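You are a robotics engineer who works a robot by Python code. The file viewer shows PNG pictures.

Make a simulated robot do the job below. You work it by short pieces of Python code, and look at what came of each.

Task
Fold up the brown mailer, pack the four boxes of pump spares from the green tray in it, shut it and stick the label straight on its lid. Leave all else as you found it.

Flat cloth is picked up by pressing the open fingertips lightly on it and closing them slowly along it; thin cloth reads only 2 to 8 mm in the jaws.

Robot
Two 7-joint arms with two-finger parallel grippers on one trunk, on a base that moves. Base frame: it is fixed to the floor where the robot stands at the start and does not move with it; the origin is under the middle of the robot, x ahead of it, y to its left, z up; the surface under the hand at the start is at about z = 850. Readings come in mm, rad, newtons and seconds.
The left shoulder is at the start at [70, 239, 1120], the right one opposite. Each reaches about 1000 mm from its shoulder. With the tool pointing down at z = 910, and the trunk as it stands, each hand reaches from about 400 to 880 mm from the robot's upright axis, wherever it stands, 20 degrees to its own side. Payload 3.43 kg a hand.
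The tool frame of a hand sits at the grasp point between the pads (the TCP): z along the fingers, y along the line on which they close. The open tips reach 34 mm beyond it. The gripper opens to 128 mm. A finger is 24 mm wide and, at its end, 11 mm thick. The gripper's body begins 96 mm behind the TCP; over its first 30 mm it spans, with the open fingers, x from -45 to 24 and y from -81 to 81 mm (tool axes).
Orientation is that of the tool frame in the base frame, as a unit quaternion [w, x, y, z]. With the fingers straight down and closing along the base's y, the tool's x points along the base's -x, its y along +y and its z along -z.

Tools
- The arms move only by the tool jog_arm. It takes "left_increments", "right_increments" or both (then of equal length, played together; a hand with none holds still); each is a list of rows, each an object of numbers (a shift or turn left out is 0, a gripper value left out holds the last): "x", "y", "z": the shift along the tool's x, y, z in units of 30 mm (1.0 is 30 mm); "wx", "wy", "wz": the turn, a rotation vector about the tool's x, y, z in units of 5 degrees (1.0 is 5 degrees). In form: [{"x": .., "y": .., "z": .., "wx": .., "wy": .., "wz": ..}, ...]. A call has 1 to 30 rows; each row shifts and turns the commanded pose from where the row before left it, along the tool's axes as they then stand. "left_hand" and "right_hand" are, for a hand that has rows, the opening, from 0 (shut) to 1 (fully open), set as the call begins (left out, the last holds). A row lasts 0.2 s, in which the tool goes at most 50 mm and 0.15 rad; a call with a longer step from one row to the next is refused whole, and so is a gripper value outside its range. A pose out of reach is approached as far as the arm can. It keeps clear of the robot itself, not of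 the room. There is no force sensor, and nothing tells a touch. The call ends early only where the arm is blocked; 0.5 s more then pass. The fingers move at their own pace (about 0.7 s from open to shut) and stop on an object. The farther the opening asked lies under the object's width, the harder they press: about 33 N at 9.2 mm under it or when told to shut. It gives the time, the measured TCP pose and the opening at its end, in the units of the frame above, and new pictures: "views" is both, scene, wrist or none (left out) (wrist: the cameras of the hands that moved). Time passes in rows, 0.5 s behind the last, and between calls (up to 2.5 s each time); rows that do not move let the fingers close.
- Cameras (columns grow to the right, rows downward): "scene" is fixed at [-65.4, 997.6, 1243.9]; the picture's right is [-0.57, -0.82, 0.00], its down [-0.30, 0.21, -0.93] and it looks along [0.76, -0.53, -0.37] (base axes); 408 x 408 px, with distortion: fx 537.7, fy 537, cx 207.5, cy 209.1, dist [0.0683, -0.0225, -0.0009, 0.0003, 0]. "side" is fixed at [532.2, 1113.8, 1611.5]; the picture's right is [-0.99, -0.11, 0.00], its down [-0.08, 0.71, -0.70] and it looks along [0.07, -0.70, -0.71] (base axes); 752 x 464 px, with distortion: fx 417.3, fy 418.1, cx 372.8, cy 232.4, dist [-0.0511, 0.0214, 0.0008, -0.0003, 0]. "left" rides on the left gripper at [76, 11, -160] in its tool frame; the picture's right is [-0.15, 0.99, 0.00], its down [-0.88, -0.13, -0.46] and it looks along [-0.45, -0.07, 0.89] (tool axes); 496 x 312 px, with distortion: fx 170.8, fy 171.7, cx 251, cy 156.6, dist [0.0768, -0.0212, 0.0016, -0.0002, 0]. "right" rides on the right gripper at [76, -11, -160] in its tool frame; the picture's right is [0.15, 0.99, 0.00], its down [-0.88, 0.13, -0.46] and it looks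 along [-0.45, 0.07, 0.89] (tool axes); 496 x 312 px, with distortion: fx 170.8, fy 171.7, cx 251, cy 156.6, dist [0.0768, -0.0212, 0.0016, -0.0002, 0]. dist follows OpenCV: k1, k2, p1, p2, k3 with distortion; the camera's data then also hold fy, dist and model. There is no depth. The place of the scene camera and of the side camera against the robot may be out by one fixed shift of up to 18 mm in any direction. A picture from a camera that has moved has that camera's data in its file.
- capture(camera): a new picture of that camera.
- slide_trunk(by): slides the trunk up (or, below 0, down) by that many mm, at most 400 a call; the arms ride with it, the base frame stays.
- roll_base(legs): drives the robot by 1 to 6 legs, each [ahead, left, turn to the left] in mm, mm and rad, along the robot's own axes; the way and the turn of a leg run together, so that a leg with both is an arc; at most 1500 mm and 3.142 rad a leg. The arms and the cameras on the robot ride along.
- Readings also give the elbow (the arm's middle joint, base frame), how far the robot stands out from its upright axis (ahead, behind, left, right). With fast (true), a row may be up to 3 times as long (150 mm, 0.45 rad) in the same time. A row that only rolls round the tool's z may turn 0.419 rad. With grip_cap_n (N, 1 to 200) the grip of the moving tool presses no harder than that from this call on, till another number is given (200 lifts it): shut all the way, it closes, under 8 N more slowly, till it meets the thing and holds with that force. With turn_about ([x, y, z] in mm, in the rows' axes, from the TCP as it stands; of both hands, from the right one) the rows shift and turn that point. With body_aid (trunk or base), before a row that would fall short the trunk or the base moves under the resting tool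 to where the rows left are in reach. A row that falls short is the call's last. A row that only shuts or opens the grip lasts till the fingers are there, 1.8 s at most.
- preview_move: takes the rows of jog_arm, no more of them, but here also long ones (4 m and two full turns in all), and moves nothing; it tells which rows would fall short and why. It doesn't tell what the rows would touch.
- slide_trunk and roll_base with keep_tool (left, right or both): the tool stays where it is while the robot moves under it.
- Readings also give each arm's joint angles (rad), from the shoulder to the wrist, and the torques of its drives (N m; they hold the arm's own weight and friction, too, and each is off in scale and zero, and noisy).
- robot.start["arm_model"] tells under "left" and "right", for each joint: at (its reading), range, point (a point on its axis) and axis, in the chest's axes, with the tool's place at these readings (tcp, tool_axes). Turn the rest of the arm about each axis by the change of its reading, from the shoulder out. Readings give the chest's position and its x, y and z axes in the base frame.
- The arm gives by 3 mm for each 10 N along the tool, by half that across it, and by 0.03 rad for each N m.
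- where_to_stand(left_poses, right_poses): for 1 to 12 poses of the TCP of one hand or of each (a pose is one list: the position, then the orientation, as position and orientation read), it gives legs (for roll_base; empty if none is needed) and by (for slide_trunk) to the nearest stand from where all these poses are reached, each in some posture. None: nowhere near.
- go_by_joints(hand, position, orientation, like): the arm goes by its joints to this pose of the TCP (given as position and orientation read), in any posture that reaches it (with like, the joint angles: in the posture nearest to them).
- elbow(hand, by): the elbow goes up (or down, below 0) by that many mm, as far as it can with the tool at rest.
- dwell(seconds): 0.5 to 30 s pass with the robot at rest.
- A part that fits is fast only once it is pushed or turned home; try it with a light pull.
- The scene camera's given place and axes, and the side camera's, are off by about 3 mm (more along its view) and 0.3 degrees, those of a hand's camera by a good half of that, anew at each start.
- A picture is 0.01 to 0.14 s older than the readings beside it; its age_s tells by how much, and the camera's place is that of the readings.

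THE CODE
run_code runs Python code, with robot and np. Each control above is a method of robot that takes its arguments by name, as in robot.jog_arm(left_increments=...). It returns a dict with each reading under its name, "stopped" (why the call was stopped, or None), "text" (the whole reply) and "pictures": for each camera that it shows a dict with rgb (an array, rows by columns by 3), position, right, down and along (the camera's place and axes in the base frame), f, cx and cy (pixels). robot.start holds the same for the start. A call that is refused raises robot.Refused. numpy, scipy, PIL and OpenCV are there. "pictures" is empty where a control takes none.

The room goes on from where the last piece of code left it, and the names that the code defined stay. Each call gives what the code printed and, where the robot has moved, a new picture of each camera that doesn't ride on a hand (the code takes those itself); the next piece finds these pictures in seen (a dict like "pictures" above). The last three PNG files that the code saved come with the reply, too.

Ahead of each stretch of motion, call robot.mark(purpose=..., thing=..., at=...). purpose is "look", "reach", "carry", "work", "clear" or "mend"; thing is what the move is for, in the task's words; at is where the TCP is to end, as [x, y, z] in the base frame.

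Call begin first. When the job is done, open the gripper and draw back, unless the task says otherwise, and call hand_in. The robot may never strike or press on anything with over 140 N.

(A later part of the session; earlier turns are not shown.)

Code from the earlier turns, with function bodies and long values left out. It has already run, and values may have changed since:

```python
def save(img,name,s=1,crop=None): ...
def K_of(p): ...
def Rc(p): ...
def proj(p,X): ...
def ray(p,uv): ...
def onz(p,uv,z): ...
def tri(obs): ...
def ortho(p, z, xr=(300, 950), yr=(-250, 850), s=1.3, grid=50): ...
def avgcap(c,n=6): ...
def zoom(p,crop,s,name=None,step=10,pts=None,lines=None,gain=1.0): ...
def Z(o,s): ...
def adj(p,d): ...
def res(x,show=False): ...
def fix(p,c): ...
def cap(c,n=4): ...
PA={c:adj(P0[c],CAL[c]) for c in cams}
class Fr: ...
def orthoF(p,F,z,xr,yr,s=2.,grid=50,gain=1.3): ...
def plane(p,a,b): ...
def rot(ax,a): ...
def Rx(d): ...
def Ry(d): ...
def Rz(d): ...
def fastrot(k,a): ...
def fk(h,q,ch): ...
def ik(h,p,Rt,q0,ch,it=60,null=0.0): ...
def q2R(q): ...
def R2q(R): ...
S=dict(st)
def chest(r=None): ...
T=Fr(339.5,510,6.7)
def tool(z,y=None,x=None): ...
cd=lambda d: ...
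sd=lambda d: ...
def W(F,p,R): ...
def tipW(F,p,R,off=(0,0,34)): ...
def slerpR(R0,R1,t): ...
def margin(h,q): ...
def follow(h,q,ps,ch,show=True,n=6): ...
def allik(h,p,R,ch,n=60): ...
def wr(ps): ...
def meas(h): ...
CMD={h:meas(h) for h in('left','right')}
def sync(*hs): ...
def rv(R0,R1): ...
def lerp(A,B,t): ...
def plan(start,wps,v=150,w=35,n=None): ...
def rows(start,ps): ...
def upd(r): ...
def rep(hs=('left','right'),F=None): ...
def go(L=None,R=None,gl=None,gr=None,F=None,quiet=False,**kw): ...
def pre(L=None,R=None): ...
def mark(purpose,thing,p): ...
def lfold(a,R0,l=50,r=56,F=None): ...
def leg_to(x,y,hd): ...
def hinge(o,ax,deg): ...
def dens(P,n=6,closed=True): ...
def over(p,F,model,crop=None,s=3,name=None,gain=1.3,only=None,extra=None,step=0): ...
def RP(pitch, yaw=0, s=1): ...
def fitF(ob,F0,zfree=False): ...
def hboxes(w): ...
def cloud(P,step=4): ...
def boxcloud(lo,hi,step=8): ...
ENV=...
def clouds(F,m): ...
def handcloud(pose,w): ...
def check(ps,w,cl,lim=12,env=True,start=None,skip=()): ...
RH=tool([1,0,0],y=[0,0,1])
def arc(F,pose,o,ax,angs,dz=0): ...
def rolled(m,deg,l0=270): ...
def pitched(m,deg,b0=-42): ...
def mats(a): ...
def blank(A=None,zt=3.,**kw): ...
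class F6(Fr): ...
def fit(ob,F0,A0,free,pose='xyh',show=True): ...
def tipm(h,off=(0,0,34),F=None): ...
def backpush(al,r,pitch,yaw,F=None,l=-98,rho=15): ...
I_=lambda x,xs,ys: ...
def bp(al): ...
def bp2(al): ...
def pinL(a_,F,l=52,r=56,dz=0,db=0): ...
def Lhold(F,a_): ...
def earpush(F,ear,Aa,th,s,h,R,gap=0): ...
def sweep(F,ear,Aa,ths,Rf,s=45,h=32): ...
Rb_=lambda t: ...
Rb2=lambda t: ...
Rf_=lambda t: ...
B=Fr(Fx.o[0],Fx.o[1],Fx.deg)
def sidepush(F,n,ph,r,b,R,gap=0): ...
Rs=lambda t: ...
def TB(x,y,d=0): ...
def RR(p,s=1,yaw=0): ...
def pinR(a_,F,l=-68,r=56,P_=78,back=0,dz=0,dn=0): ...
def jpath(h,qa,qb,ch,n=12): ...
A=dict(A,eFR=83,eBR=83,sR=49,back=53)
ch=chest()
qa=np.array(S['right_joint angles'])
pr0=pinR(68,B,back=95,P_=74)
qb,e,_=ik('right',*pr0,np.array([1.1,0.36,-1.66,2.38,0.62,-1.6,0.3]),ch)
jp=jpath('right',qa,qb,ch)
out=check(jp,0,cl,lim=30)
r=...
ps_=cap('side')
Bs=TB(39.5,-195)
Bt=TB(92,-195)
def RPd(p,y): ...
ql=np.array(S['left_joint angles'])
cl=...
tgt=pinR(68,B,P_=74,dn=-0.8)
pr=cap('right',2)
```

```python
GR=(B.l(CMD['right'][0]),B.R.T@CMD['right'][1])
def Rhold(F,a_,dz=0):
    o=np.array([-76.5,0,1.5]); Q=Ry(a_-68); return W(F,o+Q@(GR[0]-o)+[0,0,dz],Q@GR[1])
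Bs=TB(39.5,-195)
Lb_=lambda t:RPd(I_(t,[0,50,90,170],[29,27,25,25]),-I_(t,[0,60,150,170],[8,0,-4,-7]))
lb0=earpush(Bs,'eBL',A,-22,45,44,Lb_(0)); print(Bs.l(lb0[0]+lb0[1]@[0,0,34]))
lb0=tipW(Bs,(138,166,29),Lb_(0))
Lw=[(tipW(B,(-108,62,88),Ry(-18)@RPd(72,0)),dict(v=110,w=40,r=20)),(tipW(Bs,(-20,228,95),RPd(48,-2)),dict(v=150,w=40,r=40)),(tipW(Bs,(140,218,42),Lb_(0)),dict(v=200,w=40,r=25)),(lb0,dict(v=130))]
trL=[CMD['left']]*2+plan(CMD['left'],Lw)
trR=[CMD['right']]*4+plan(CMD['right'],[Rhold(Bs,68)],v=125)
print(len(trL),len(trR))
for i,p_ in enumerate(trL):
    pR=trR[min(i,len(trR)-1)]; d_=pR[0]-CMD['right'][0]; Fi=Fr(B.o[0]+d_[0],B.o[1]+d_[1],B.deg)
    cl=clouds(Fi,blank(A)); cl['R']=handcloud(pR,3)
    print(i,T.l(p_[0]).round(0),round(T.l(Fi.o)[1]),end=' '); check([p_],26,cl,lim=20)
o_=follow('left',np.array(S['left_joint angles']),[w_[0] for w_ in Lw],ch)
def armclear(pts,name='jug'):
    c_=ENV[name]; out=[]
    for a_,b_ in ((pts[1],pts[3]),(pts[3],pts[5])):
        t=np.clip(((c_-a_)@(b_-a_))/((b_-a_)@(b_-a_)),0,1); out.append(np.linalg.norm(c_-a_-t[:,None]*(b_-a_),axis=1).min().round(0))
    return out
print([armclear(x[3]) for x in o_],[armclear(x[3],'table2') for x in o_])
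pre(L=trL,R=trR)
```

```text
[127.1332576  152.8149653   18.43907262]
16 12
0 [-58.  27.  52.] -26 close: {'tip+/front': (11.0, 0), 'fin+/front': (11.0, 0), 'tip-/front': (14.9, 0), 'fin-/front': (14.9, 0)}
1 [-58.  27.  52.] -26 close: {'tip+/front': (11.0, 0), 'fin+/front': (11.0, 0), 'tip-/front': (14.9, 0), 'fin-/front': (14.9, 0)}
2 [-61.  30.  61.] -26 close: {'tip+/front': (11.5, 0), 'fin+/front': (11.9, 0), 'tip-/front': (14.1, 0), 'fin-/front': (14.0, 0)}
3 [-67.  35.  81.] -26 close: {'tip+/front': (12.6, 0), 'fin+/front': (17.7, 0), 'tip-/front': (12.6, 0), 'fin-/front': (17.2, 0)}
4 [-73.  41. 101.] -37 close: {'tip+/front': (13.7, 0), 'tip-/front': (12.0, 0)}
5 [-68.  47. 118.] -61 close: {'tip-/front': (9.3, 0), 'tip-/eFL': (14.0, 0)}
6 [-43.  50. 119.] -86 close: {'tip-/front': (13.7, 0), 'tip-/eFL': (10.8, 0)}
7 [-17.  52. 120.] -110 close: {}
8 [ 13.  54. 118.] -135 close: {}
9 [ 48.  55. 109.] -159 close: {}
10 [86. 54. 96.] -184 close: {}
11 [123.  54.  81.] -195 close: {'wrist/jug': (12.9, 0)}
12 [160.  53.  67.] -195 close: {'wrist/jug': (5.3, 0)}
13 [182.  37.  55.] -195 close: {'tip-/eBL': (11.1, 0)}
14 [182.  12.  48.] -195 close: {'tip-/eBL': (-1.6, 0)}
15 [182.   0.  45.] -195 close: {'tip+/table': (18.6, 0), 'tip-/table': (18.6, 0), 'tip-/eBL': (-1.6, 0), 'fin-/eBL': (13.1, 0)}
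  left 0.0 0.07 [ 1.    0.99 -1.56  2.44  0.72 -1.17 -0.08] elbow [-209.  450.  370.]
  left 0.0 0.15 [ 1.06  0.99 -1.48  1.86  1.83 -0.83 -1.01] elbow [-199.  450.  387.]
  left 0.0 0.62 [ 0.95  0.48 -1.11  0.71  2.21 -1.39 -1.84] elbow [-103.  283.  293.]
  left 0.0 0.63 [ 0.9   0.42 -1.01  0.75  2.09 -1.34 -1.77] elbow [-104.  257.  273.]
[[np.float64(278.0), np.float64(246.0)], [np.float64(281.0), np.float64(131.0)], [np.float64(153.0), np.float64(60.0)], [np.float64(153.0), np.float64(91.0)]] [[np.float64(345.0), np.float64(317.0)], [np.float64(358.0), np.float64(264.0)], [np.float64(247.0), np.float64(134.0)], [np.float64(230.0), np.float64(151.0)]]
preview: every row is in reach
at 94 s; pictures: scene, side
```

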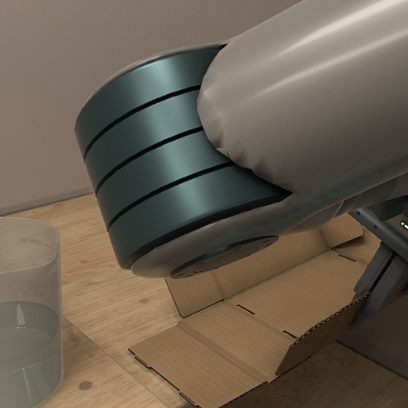

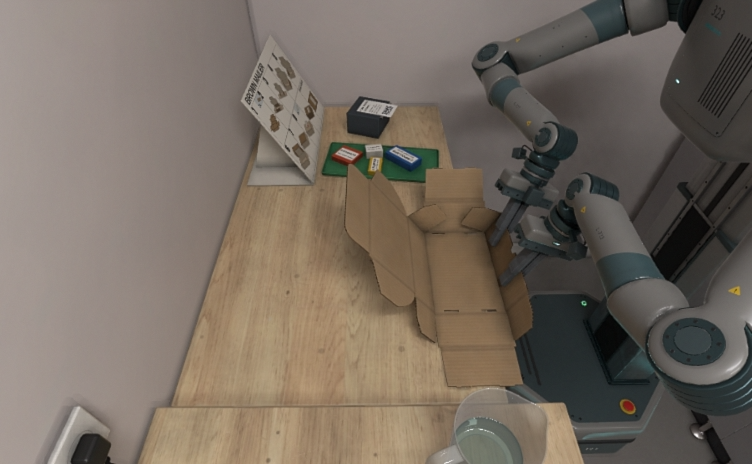

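```python
Lb_=lambda t:RPd(I_(t,[0,50,90,170],[42,38,33,30]),-I_(t,[0,60,150,170],[8,0,-4,-7]))
L1=tipW(B,(-110,60,96),Ry(-18)@RPd(76,0))
Lw=[(tipW(Bs,(-30,226,98),Ry(-5)@RPd(62,0)),dict(v=150,w=40,r=40)),(tipW(Bs,(135,214,44),RPd(50,-6)),dict(v=190,w=40))]
trL=plan(L1,Lw); trL=[L1]+trL
trR=plan(CMD['right'],[Rhold(Bs,68)],v=135)
print(len(trL),len(trR))
for i,p_ in enumerate(trL):
    pR=trR[min(i,len(trR)-1)]; d_=pR[0]-CMD['right'][0]; Fi=Fr(B.o[0]+d_[0],B.o[1]+d_[1],B.deg)
    cl=clouds(Fi,blank(A)); cl['R']=handcloud(pR,3)
    print(i,T.l(p_[0]).round(0),round(T.l(Fi.o)[1]),end=' '); check([p_],26 if i<2 else 0,cl,lim=40,skip=('table','sL','s1L','s2L'))
lb0=tipW(Bs,(134,166,29),Lb_(0))
ths=[-6,10,25,40,55,70,85,100,115,130,145,160,171]
pb=[earpush(Bs,'eBL',dict(A,back=I_(t,[0,60,140,170],[53,62,62,58])),t,45,I_(t,[0,90,150],[42,34,30]),Lb_(t)) for t in ths]
for t,p_ in zip(['pre']+ths,[lb0]+pb):
    cl=clouds(Bs,blank(A,eBL=-6 if t=='pre' else t,back=53 if t=='pre' else I_(t,[0,60,140,170],[53,62,62,58]))); cl['R']=handcloud(Rhold(Bs,68),3)
    print(t,Bs.l(p_[0]+p_[1]@[0,0,34]).round(0),end=' '); check([p_],0,cl,lim=18)
o_=follow('left',np.array(S['left_joint angles']),[L1]+[w_[0] for w_ in Lw]+[lb0]+pb[::3],ch)
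print([armclear(x[3]) for x in o_])
```

```text
10 8
0 [-81.  42. 127.] -37 close: {'tip+/front': (26.1, 0), 'tip-/front': (24.9, 0)}
1 [-68.  43. 127.] -61 close: {'tip+/front': (30.8, 0), 'tip-/front': (18.3, 0), 'tip+/eFL': (33.4, 0), 'tip-/eFL': (22.6, 0)}
2 [-39.  44. 128.] -86 close: {'tip+/front': (39.9, 0), 'tip-/front': (30.3, 0), 'tip+/eFL': (39.0, 0), 'tip-/eFL': (29.3, 0)}
3 [ -9.  46. 127.] -110 close: {}
4 [ 23.  46. 121.] -135 close: {}
5 [ 58.  45. 111.] -159 close: {}
6 [92. 44. 99.] -184 close: {}
7 [127.  43.  87.] -195 close: {'tip+/eBL': (35.0, 0)}
8 [161.  41.  75.] -195 close: {'tip+/eBL': (20.6, 0), 'tip-/eBL': (20.6, 0)}
9 [177.  41.  70.] -195 close: {'tip+/eBL': (24.7, 0), 'tip-/eBL': (19.5, 0)}
pre [134. 166.  29.] close: {'tip+/eBL': (14.5, 0), 'tip-/eBL': (4.2, 0), 'fin-/eBL': (13.1, 0)}
-6 [118. 160.  23.] close: {'tip+/table': (13.9, 0), 'tip-/table': (14.1, 0), 'tip+/eBL': (0.1, 0), 'fin+/eBL': (5.5, 0), 'tip-/eBL': (-4.6, 0), 'fin-/eBL': (2.1, 0)}
10 [108. 164.  30.] close: {'tip+/eBL': (6.5, 0), 'fin+/eBL': (9.9, 0), 'tip-/eBL': (-1.7, 0), 'fin-/eBL': (2.7, 0)}
25 [ 96. 165.  36.] close: {'tip+/eBL': (10.9, 0), 'fin+/eBL': (15.6, 0), 'tip-/eBL': (3.2, 0), 'fin-/eBL': (6.1, 0)}
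40 [ 83. 162.  43.] close: {'tip+/eBL': (10.1, 0), 'tip-/eBL': (3.3, 0), 'fin-/eBL': (13.8, 0)}
55 [ 70. 155.  47.] close: {'tip+/eBL': (8.7, 0), 'tip-/eBL': (3.1, 0)}
70 [ 60. 144.  51.] close: {'tip+/eBL': (6.6, 0), 'tip-/eBL': (3.0, 0)}
85 [ 54. 130.  53.] close: {'tip+/eBL': (4.1, 0), 'tip-/eBL': (3.3, 0)}
100 [ 52. 117.  52.] close: {'tip+/eBL': (3.2, 0), 'tip-/eBL': (4.7, 0)}
115 [ 52. 106.  51.] close: {'tip+/eBL': (3.4, 0), 'tip-/eBL': (7.0, 0)}
130 [56. 95. 48.] close: {'tip+/eBL': (3.4, 0), 'tip-/eBL': (8.8, 0)}
145 [62. 85. 44.] close: {'tip+/back': (17.7, 0), 'rail/wL': (15.6, 0), 'tip+/eBL': (3.0, 0), 'tip-/eBL': (10.6, 0)}
160 [69. 78. 41.] close: {'tip+/back': (11.6, 0), 'rail/wL': (13.1, 0), 'tip+/eBL': (3.5, 0), 'tip-/eBL': (11.7, 0)}
171 [74. 74. 38.] close: {'tip+/back': (6.0, 0), 'fin+/back': (14.0, 0), 'tip-/back': (14.8, 0), 'rail/wL': (11.3, 0), 'tip+/eBL': (3.2, 0), 'fin+/eBL': (16.5, 0), 'tip-/eBL': (12.1, 0)}
  left 0.0 0.04 [ 1.03  0.93 -1.57  2.47  0.72 -1.3  -0.01] elbow [-188.  435.  368.]
  left 0.0 0.1 [ 1.11  0.96 -1.49  2.06  1.37 -0.96 -0.54] elbow [-185.  442.  394.]
  left 0.0 0.58 [ 1.06  0.61 -1.32  1.15  1.92 -1.13 -1.39] elbow [-104.  329.  337.]
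  left 0.0 0.83 [ 0.97  0.5  -1.19  1.01  1.96 -1.18 -1.53] elbow [-102.  289.  299.]
  left 0.0 0.83 [ 0.92  0.52 -1.15  1.09  1.9  -1.17 -1.48] elbow [-114.  296.  287.]
  left 0.0 0.86 [ 0.81  0.64 -1.08  1.35  1.87 -1.06 -1.31] elbow [-156.  342.  275.]
  left 0.0 0.97 [ 0.71  0.66 -1.02  1.51  1.84 -0.94 -1.22] elbow [-185.  351.  253.]
  left 0.0 1.0 [ 0.68  0.6  -1.    1.51  1.79 -0.89 -1.17] elbow [-186.  331.  235.]
  left 0.0 0.95 [ 0.65  0.55 -0.97  1.46  1.74 -0.83 -1.15] elbow [-185.  309.  220.]
[[np.float64(261.0), np.float64(245.0)], [np.float64(275.0), np.float64(186.0)], [np.float64(178.0), np.float64(110.0)], [np.float64(155.0), np.float64(101.0)], [np.float64(156.0), np.float64(95.0)], [np.float64(185.0), np.float64(80.0)], [np.float64(206.0), np.float64(95.0)], [np.float64(203.0), np.float64(116.0)], [np.float64(201.0), np.float64(131.0)]]
at 94 s; pictures: none, as the robot has not moved
```

```python
L1=tipW(B,(-109,64,93),Ry(-17)@RPd(70,0))
Lw=[(tipW(Bs,(-30,228,98),Ry(-5)@RPd(60,0)),dict(v=150,w=40,r=40)),(tipW(Bs,(140,214,44),RPd(48,-6)),dict(v=190,w=40))]
mark('clear','front wall of the brown mailer',L1)
go(L=[CMD['left']]+plan(CMD['left'],[(tipW(B,(-92,56,46),Ry(-21)@RPd(84,0)),dict(v=70,w=30,r=10)),(L1,dict(v=130,w=40))]),gl=0.22,F=B)
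trL=[L1]+plan(L1,Lw); trR=plan(CMD['right'],[Rhold(Bs,68)],v=135)
mark('carry','brown mailer',trR[-1])
go(L=trL,R=trR,gl=0,F=Bs)
ps_=cap('side'); pl=cap('left'); pr=cap('right')
over(ps_,Bs,blank(A),crop=(330,110,560,340),s=4,name='a.png')
over(pl,Bs,blank(A),s=2,name='b.png')
over(pr,Bs,blank(A),s=2,name='c.png')
```

```text
t 96.0 rows 6
left tcp [-117.9   75.9  125.2] dev [0.4 0.3 1.6] [-0.2 -0.1  0.1] grip 28.5 q [ 1.05  1.01 -1.6   2.46  0.75 -1.12 -0.07] elbow [-210.  459.  381.]
t 98.6 rows 10
left tcp [140.5 236.7  70.7] dev [-1.9  0.1  1.4] [-0.2 -0.  -0.1] grip 0.0 q [ 1.09  0.62 -1.39  1.14  2.01 -1.1  -1.44] elbow [-102.  334.  342.]
right tcp [-100.3  -68.1   56. ] dev [-2.1 -0.1  2.9] [-0.1  0.4  0.1] grip 2.6 q [ 1.02  0.82 -1.76  2.32  0.47 -1.16  0.08] elbow [-166. -660.  338.]
at 99 s; pictures: scene, side, a.png, b.png, c.png
```

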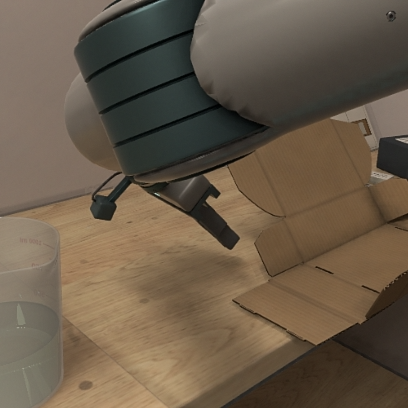

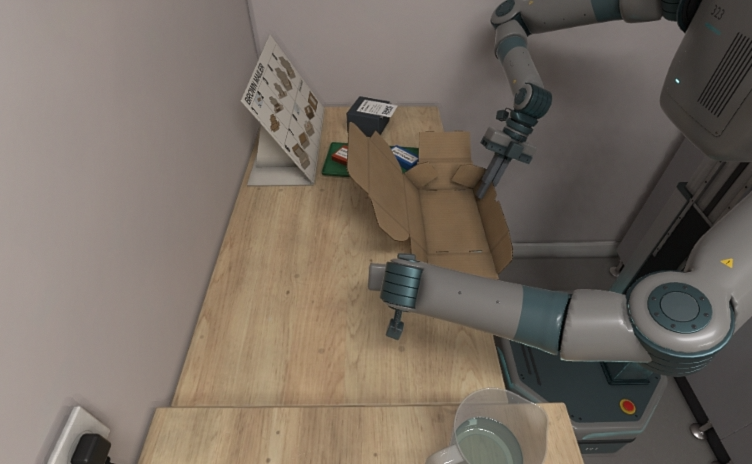

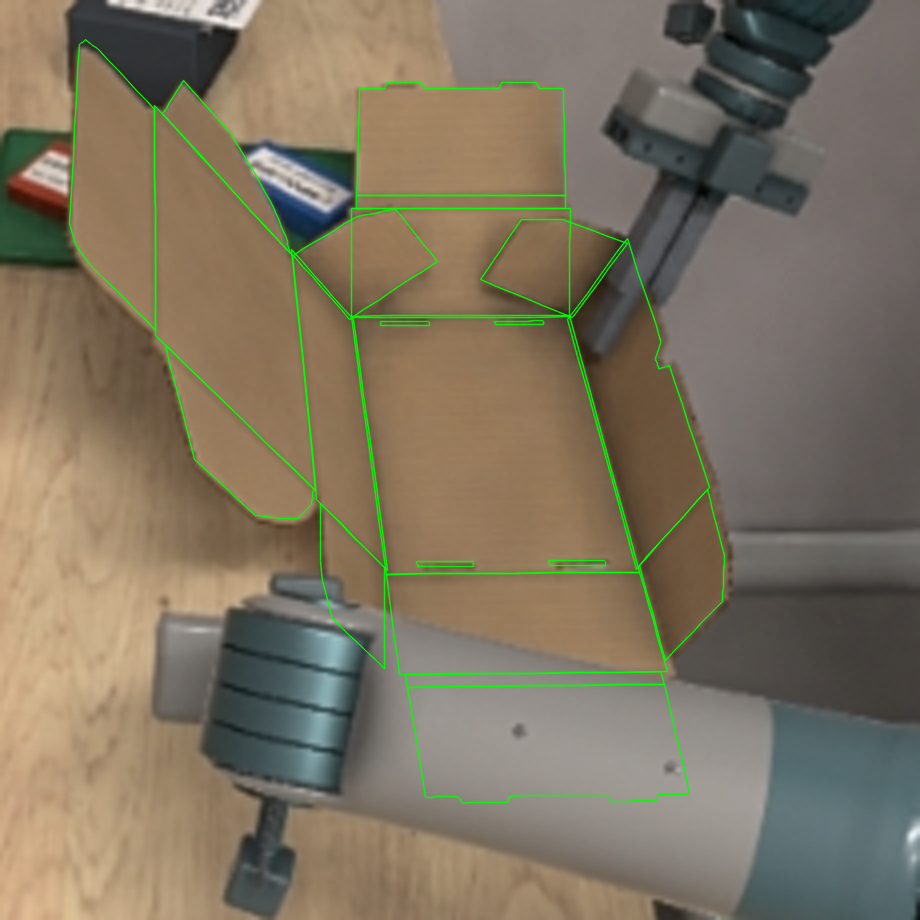

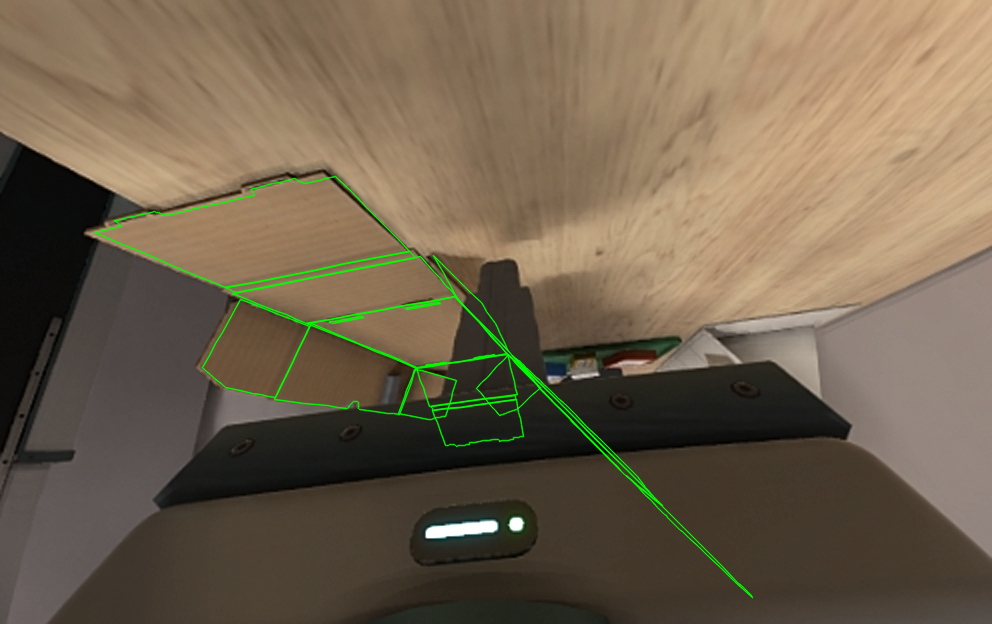

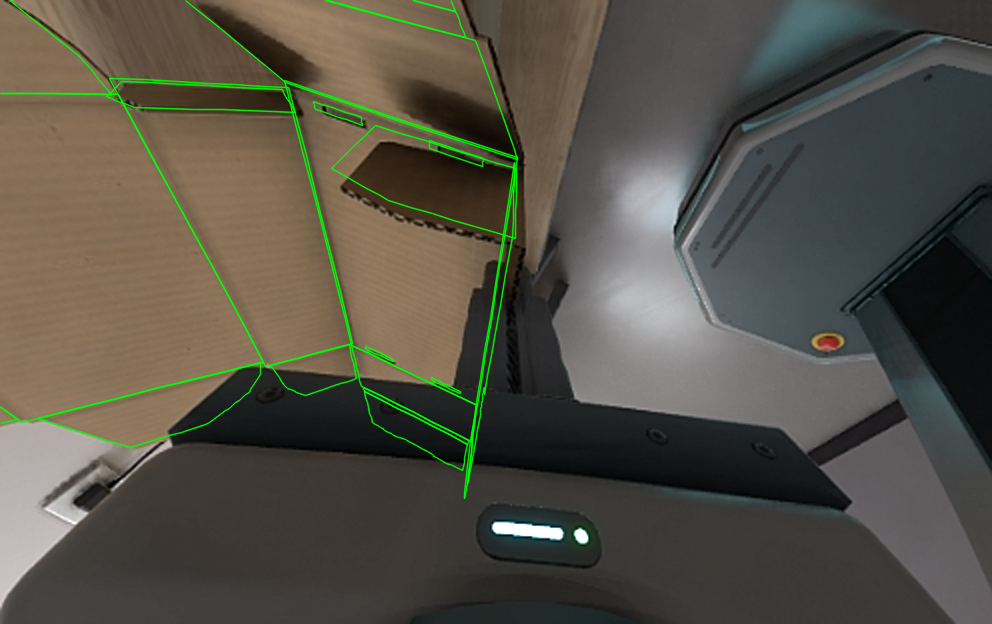

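```python
B=TB(37.5,-194.5)
Lb_=lambda t:RPd(I_(t,[0,50,90,170],[39,36,31,26]),-I_(t,[0,60,150,170],[8,0,-4,-7]))
lb0=tipW(B,(139,166,30),Lb_(0))
ths=[10,25,40,55,70,85,100,115,130,145,160,170]
bk=lambda t:I_(t,[0,60,140,170],[55,62,63,60])
pb=[earpush(B,'eBL',dict(A,back=bk(t)),t,45,I_(t,[0,90,150],[42,34,30]),Lb_(t)) for t in ths]
Lf_=lambda t:RPd(I_(t,[0,90,170],[28,27,25]),-I_(t,[0,60,150,170],[-12,-4,4,7]))
wayf=[(tipW(B,(46,135,54),RPd(28,4)),dict(v=140,r=20,w=40)),(tipW(B,(-55,220,46),RPd(33,8)),dict(v=210,r=40,w=40)),(tipW(B,(-126,210,35),RPd(30,12)),dict(v=200,r=30,w=40)),(tipW(B,(-122,160,30),Lf_(0)),dict(v=150,w=40))]
ths2=[10,25,40,55,70,85,100,115,130,145,160,171]
pf=[earpush(B,'eFL',A,t,45,I_(t,[0,90,150],[38,34,32]),Lf_(t)) for t in ths2]
Ls_=lambda t:RPd(I_(t,[0,60,120],[4,5,10]),-I_(t,[0,40,120],[-38,-38,-38]))
phs=[-8,10,25,40,55,70,85,97,106]
psd=[sidepush(B,'L',t,55,I_(t,[0,40,120],[-56,-54,-40]),Ls_(t)) for t in phs]
ways=[(tipW(B,(-53,150,50),RPd(27,0)),dict(v=140,r=25,w=40)),(tipW(B,(-108,200,32),RPd(20,28)),dict(v=170,w=40,r=22)),(tipW(B,(-104,203,-21),Ls_(0)),dict(v=140,w=40,r=15)),(psd[0],dict(v=110,w=40))]
Rc_=handcloud(CMD['right'],3)
cl=clouds(B,blank(A)); cl['R']=Rc_; check(plan(CMD['left'],[lb0]),0,cl,lim=25)
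for t,p_ in zip(ths,pb):
    cl=clouds(B,blank(A,eBL=t,back=bk(t))); cl['R']=Rc_; print(t,end=' '); check([p_],0,cl,lim=15,skip=('eBL',))
cl=clouds(B,blank(A,eBL=82)); cl['R']=Rc_; check(plan(pb[-1],wayf)[2:],0,cl,lim=25)
for t,p_ in list(zip(ths2,pf))[::2]:
    cl=clouds(B,blank(A,eBL=82,eFL=t)); cl['R']=Rc_; print(t,end=' '); check([p_],0,cl,lim=15,skip=('eFL',))
cl=clouds(B,blank(A,eBL=82,eFL=83)); cl['R']=Rc_; check(plan(pf[-1],ways)[2:],0,cl,lim=20)
for t,p_ in list(zip(phs,psd))[::2]:
    cl=clouds(B,blank(A,eBL=max(82,t+10),eFL=max(82,t+10),sL=max(t,0))); cl['R']=Rc_; print(t,end=' '); check([p_],0,cl,lim=20,skip=('sL','s1L','s2L'))
o_=follow('left',np.array(S['left_joint angles']),[lb0]+pb[::2]+[w_[0] for w_ in wayf]+pf[::4]+[w_[0] for w_ in ways]+psd[::3],chest(),show=False)
print([(round(x[2],2),int(armclear(x[3])[1])) for x in o_])
```

```text
close: {'tip+/eBL': (18.9, 2), 'tip-/eBL': (8.6, 2), 'tip+/table': (20.9, 2), 'tip-/table': (20.7, 2), 'fin-/eBL': (16.0, 2)}
10 close: {}
25 close: {}
40 close: {}
55 close: {}
70 close: {}
85 close: {}
100 close: {}
115 close: {}
130 close: {}
145 close: {}
160 close: {'tip+/back': (11.8, 0)}
170 close: {'tip+/back': (6.7, 0), 'fin+/back': (13.0, 0)}
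close: {'tip+/eBL': (19.1, 0.5), 'tip-/eBL': (19.1, 0.5), 'wrist/jug': (21.1, 2.5), 'tip-/eFL': (16.4, 4.5), 'tip+/eFL': (15.2, 4.5), 'fin+/eFL': (14.3, 7)}
10 close: {}
40 close: {}
70 close: {}
100 close: {}
130 close: {}
160 close: {'tip-/front': (11.9, 0)}
close: {'tip+/sL': (9.1, 9), 'tip-/sL': (9.0, 9), 'tip+/s1L': (8.7, 9), 'tip+/s2L': (8.6, 9), 'tip-/s1L': (9.2, 9), 'fin+/s2L': (7.7, 9), 'tip-/s2L': (10.7, 9), 'tip+/table': (9.9, 9), 'fin+/sL': (10.9, 9), 'fin-/sL': (10.7, 9), 'fin+/s1L': (8.7, 9), 'fin-/s1L': (10.4, 9), 'fin-/s2L': (10.8, 9), 'tip-/table': (18.5, 9)}
-8 close: {'tip+/table': (9.9, 0), 'tip-/table': (18.5, 0)}
25 close: {'tip+/table': (9.1, 0), 'tip-/table': (17.7, 0)}
55 close: {}
85 close: {'tip-/eFL': (16.2, 0)}
106 close: {'tip-/eFL': (11.9, 0)}
[(np.float64(0.82), 97), (np.float64(0.83), 81), (np.float64(0.89), 75), (np.float64(0.95), 85), (np.float64(0.99), 102), (np.float64(0.99), 118), (np.float64(0.94), 131), (np.float64(0.96), 100), (np.float64(0.65), 99), (np.float64(0.49), 172), (np.float64(0.49), 195), (np.float64(0.51), 171), (np.float64(0.58), 136), (np.float64(0.72), 155), (np.float64(0.75), 124), (np.float64(0.5), 226), (np.float64(0.54), 273), (np.float64(0.7), 246), (np.float64(0.66), 246), (np.float64(0.67), 239), (np.float64(0.58), 256)]
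at 99 s; pictures: none, as the robot has not moved
```

```python
mark('work','left back ear of the brown mailer',pb[-1])
go(L=plan(CMD['left'],[(lb0,dict(v=120,r=10))]+[(p_,dict(v=85)) for p_ in pb]),F=B); rep(('right',),B)
psk=cap('side',2); pck=cap('scene',2)
mark('reach','left front ear of the brown mailer',wayf[-1][0])
go(L=plan(CMD['left'],wayf),F=B)
ps_=cap('side'); pl=cap('left'); pr=cap('right')
A1=dict(A,eBL=82)
over(ps_,B,blank(A1),crop=(330,110,560,340),s=4,name='a.png')
over(pl,B,blank(A1),s=2,name='b.png')
over(psk,B,blank(A,eBL=170,back=60),crop=(330,110,560,340),s=4,name='c.png')
```

```text
t 101.8 rows 13
left tcp [ 68.9 106.5  54.5] dev [0.2 1.5 1.1] [-0.1 -0.  -0.1] grip 0.0 q [ 0.8   0.63 -1.28  1.46  2.12 -0.62 -1.37] elbow [-163.  341.  261.]
right tcp [-98.3 -68.7  55.9] dev [-2.1 -0.2  2.8] [-0.1 -0.1 -0.6] grip 2.6 q [ 1.01  0.82 -1.76  2.32  0.46 -1.17  0.09] elbow [-164. -655.  338.]
t 104.3 rows 10
left tcp [-130.1  189.5   48.1] dev [-1.9  0.1  2.1] [-0.2 -0.   0.1] grip 0.0 q [ 0.61  1.03 -1.47  2.04  1.86 -0.21 -1.18] elbow [-283.  465.  310.]
at 104 s; pictures: scene, side, a.png, b.png, c.png
```

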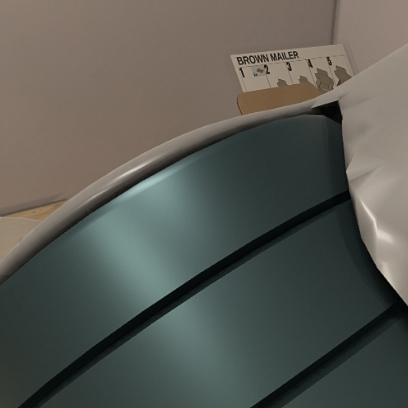

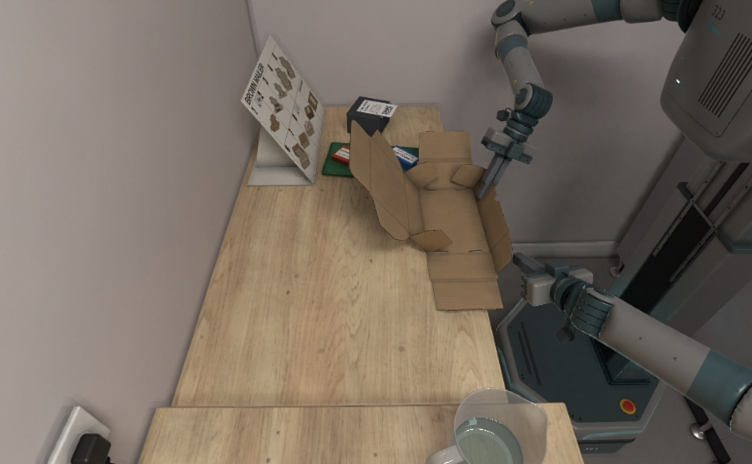

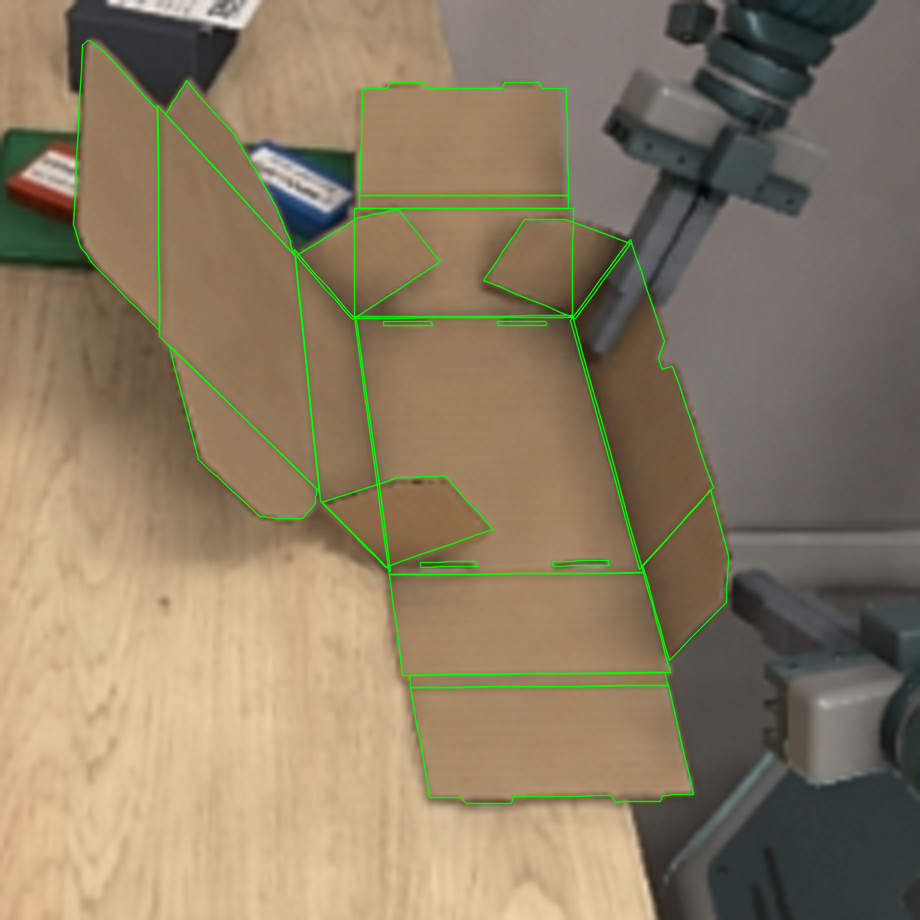

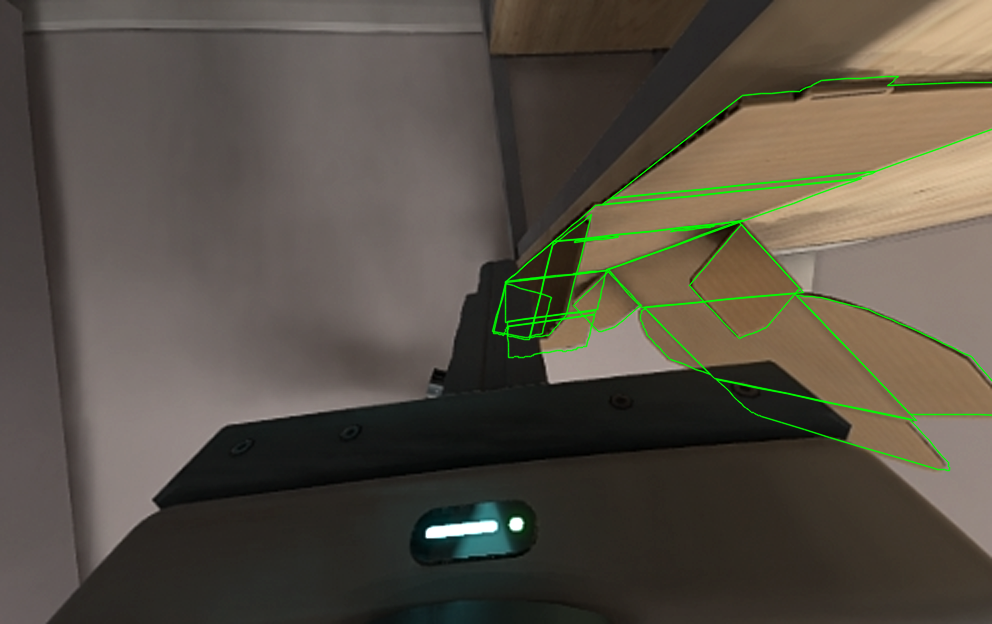

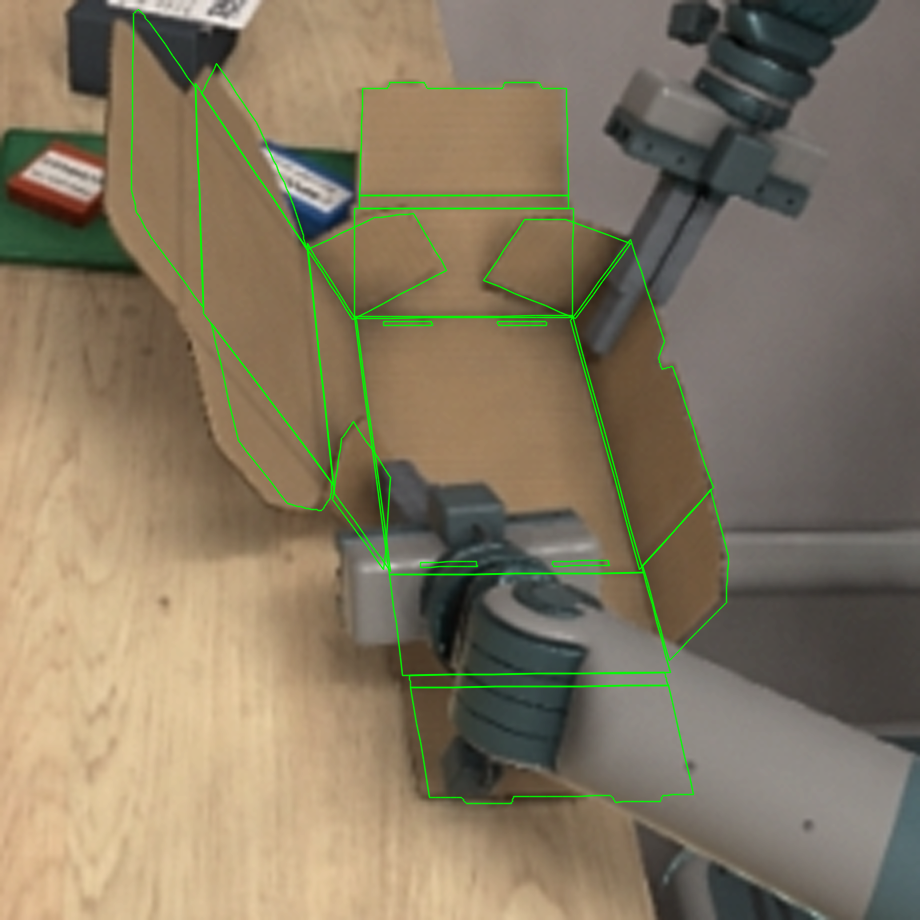

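```python
A=dict(A,eBL=82)
mark('work','left front ear of the brown mailer',pf[-1])
go(L=plan(CMD['left'],[(p_,dict(v=85)) for p_ in pf]),F=B); rep(('right',),B)
mark('reach','left side wall of the brown mailer',ways[-1][0])
go(L=plan(CMD['left'],ways),F=B)
ps_=cap('side'); pl=cap('left'); pr=cap('right')
A1=dict(A,eFL=82)
over(ps_,B,blank(A1),crop=(330,110,560,340),s=4,name='a.png')
over(pl,B,blank(A1),s=2,name='b.png')
```

```text
t 107.0 rows 11
left tcp [-65.  104.1  55.7] dev [ 0.4 -0.7  2.4] [-0.1  0.   0.2] grip 0.0 q [ 0.71  0.74 -1.32  1.72  2.09 -0.68 -1.43] elbow [-204.  377.  259.]
right tcp [-98.8 -69.1  56. ] dev [-2.5 -0.6  2.9] [-0. -0.  0.] grip 2.6 q [ 1.01  0.82 -1.76  2.32  0.46 -1.16  0.08] elbow [-166. -657.  335.]
t 109.9 rows 12
left tcp [-78.8 197.3 -16.4] dev [-1.9 -1.9  1.4] [-0.2  0.   0.1] grip 0.0 q [-0.19  0.52 -0.45  1.66  2.42 -0.5  -2.12] elbow [-471.  317.  132.]
at 110 s; pictures: scene, side, a.png, b.png
```

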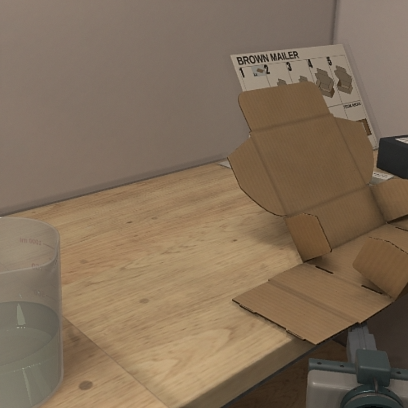

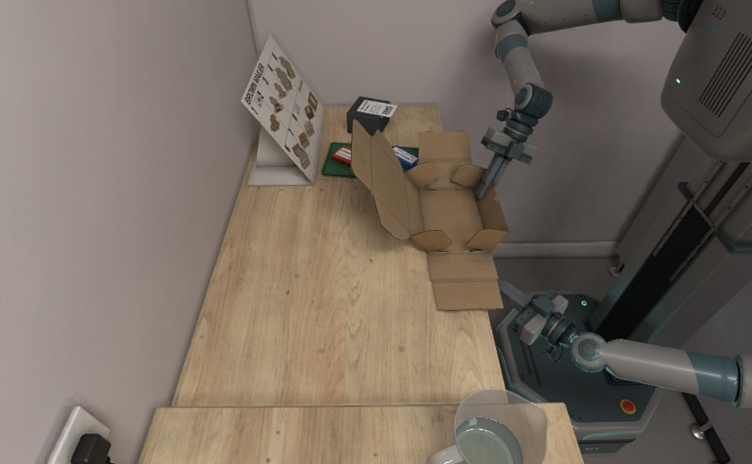

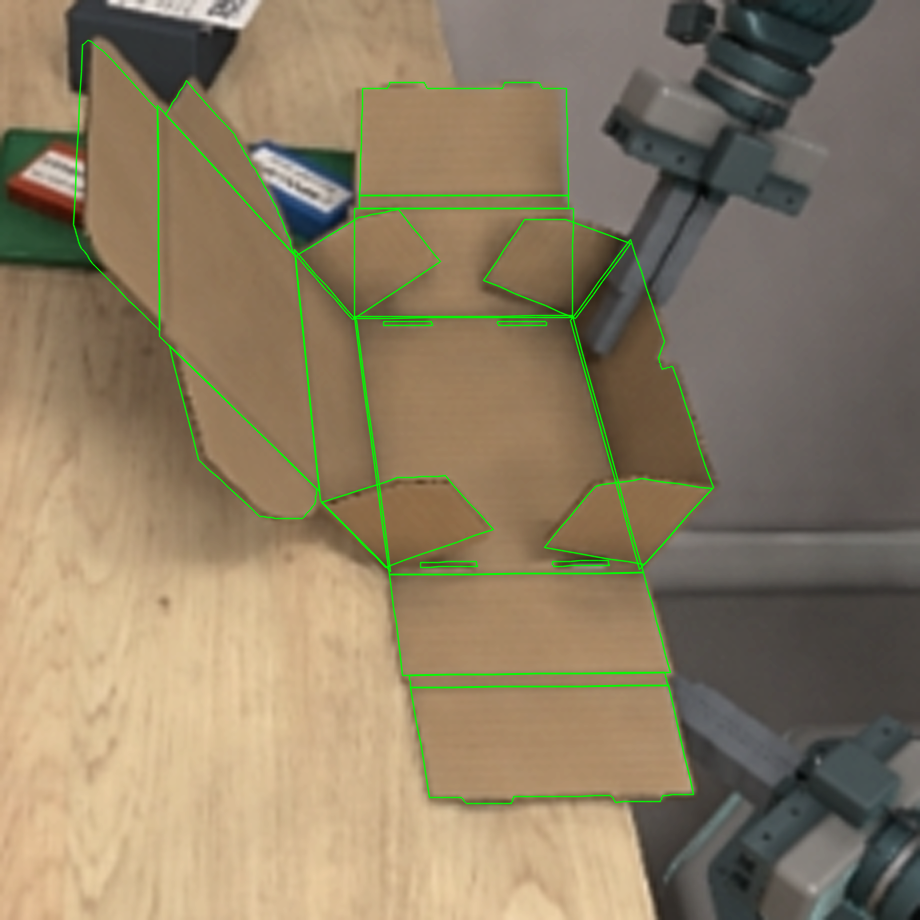

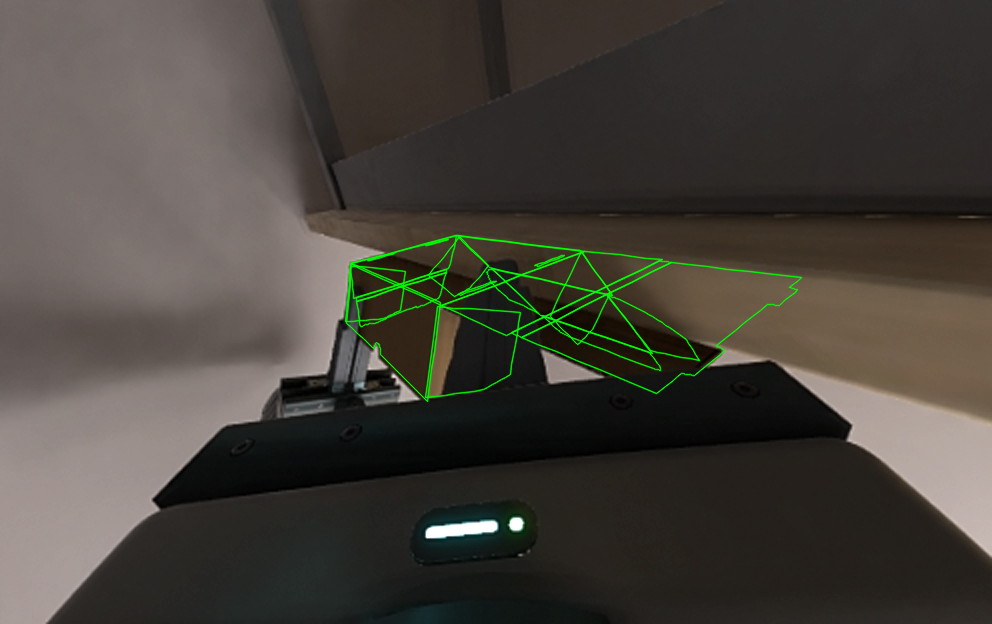

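```python
A=dict(A,eFL=82,back=54)
phs=[10,25,40,55,70,85,95,103]
psd=[sidepush(B,'L',t,55,I_(t,[0,40,120],[-56,-54,-40]),Ls_(t)) for t in phs]
mark('work','left side wall of the brown mailer',psd[-1])
go(L=plan(CMD['left'],[(p_,dict(v=75,w=30)) for p_ in psd]),F=B); rep(('right',),B)
ps_=cap('side'); pl=cap('left'); pc_=cap('scene')
A1=dict(A,eFL=120,eBL=110,sL=100)
over(ps_,B,blank(A1),crop=(330,110,560,340),s=4,name='a.png')
over(pc_,B,blank(A1),crop=(200,70,408,340),s=3,name='b.png')
```

```text
t 112.2 rows 9
left tcp [-64.5 145.9  63.3] dev [-0.8  2.6  1. ] [0.4 0.  0.6] grip 0.0 q [ 0.06  0.74 -0.87  1.97  2.32  0.02 -1.82] elbow [-390.  384.  178.]
right tcp [-95.5 -70.   55.4] dev [ 0.8 -1.5  2.3] [ 0.3 -0.3 -0.8] grip 2.5 q [ 1.01  0.83 -1.76  2.32  0.45 -1.16  0.09] elbow [-169. -659.  338.]
at 112 s; pictures: scene, side, a.png, b.png
```

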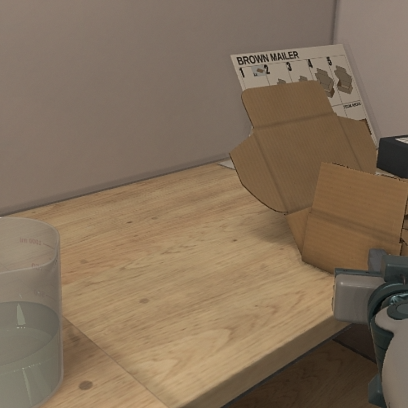

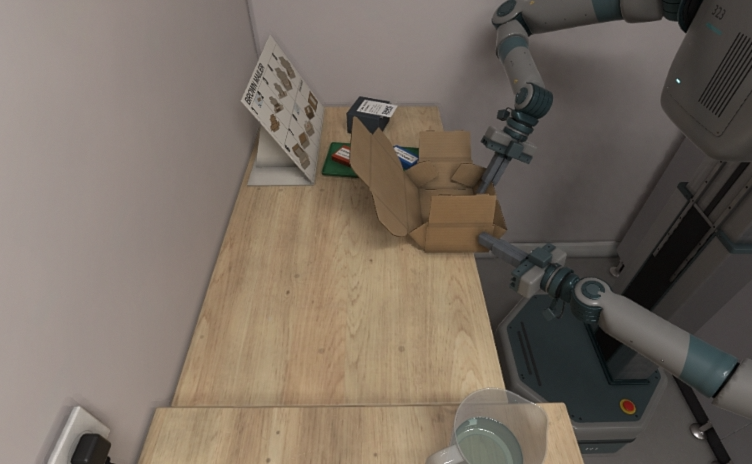

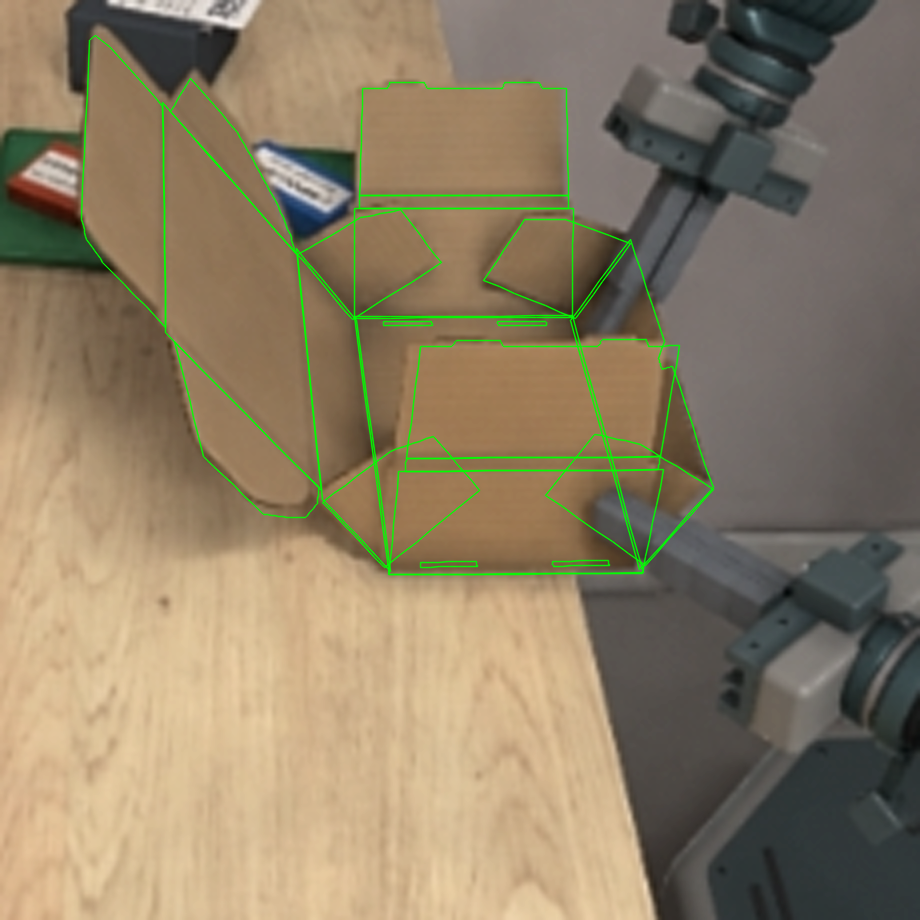

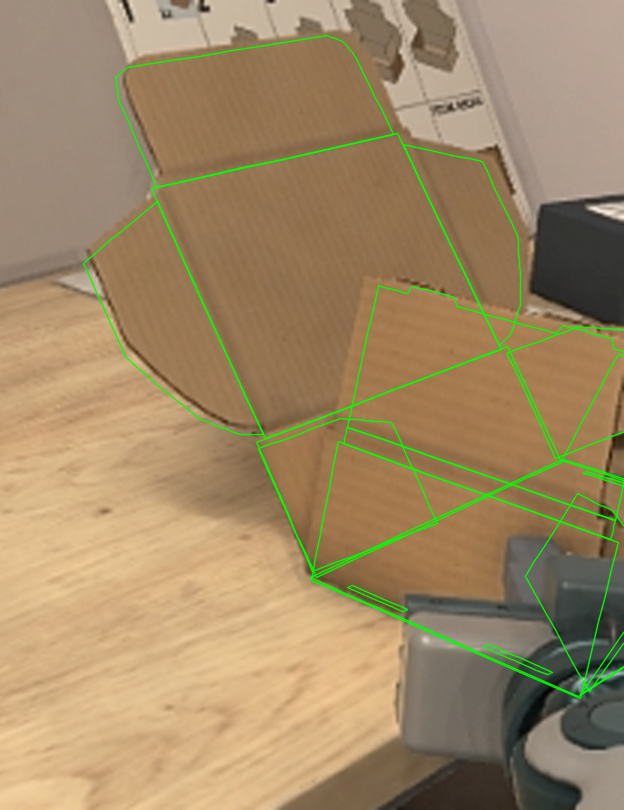

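```python
print(PA.keys())
for k in PA: print(k,PA[k]['rgb'].shape,T.l(np.array(PA[k]['position'])).round(0))
print(proj(PA['right'],np.array([[545,70,880],[712,88,880],[618,130,880],[630,62,880.]])).round(0))
print(proj(PA['scene'],np.array([[545,70,880],[712,88,880],[618,130,880],[630,62,880.]])).round(0))
zoom(PA['side'],(325,135,440,190),10,'a.png',step=5,gain=1.2)
uv=proj(PA['right'],np.array([[545,70,880],[712,88,880],[618,130,880],[630,62,880.]])); c0=uv.mean(0).astype(int)
zoom(PA['right'],(max(c0[0]-60,0),max(c0[1]-60,0),c0[0]+60,c0[1]+60),9,'b.png',step=5,gain=1.2)
uv=proj(PA['scene'],np.array([[545,70,880],[712,88,880],[618,130,880],[630,62,880.]])); c0=uv.mean(0).astype(int)
zoom(PA['scene'],(max(c0[0]-70,0),max(c0[1]-35,0),min(c0[0]+70,408),c0[1]+35),8,'c.png',step=5,gain=1.3)
```

```text
dict_keys(['side', 'scene', 'left', 'right'])
side (464, 752, 3) [252. 585. 750.]
scene (408, 408, 3) [-346.  537.  390.]
left (312, 496, 3) [-18.  21. 397.]
right (312, 496, 3) [ 223. -453.  393.]
[[247.  17.]
 [245. 120.]
 [274.  74.]
 [237.  75.]]
[[411. 186.]
 [342. 167.]
 [362. 182.]
 [379. 174.]]
at 112 s; pictures: a.png, b.png, c.png
```

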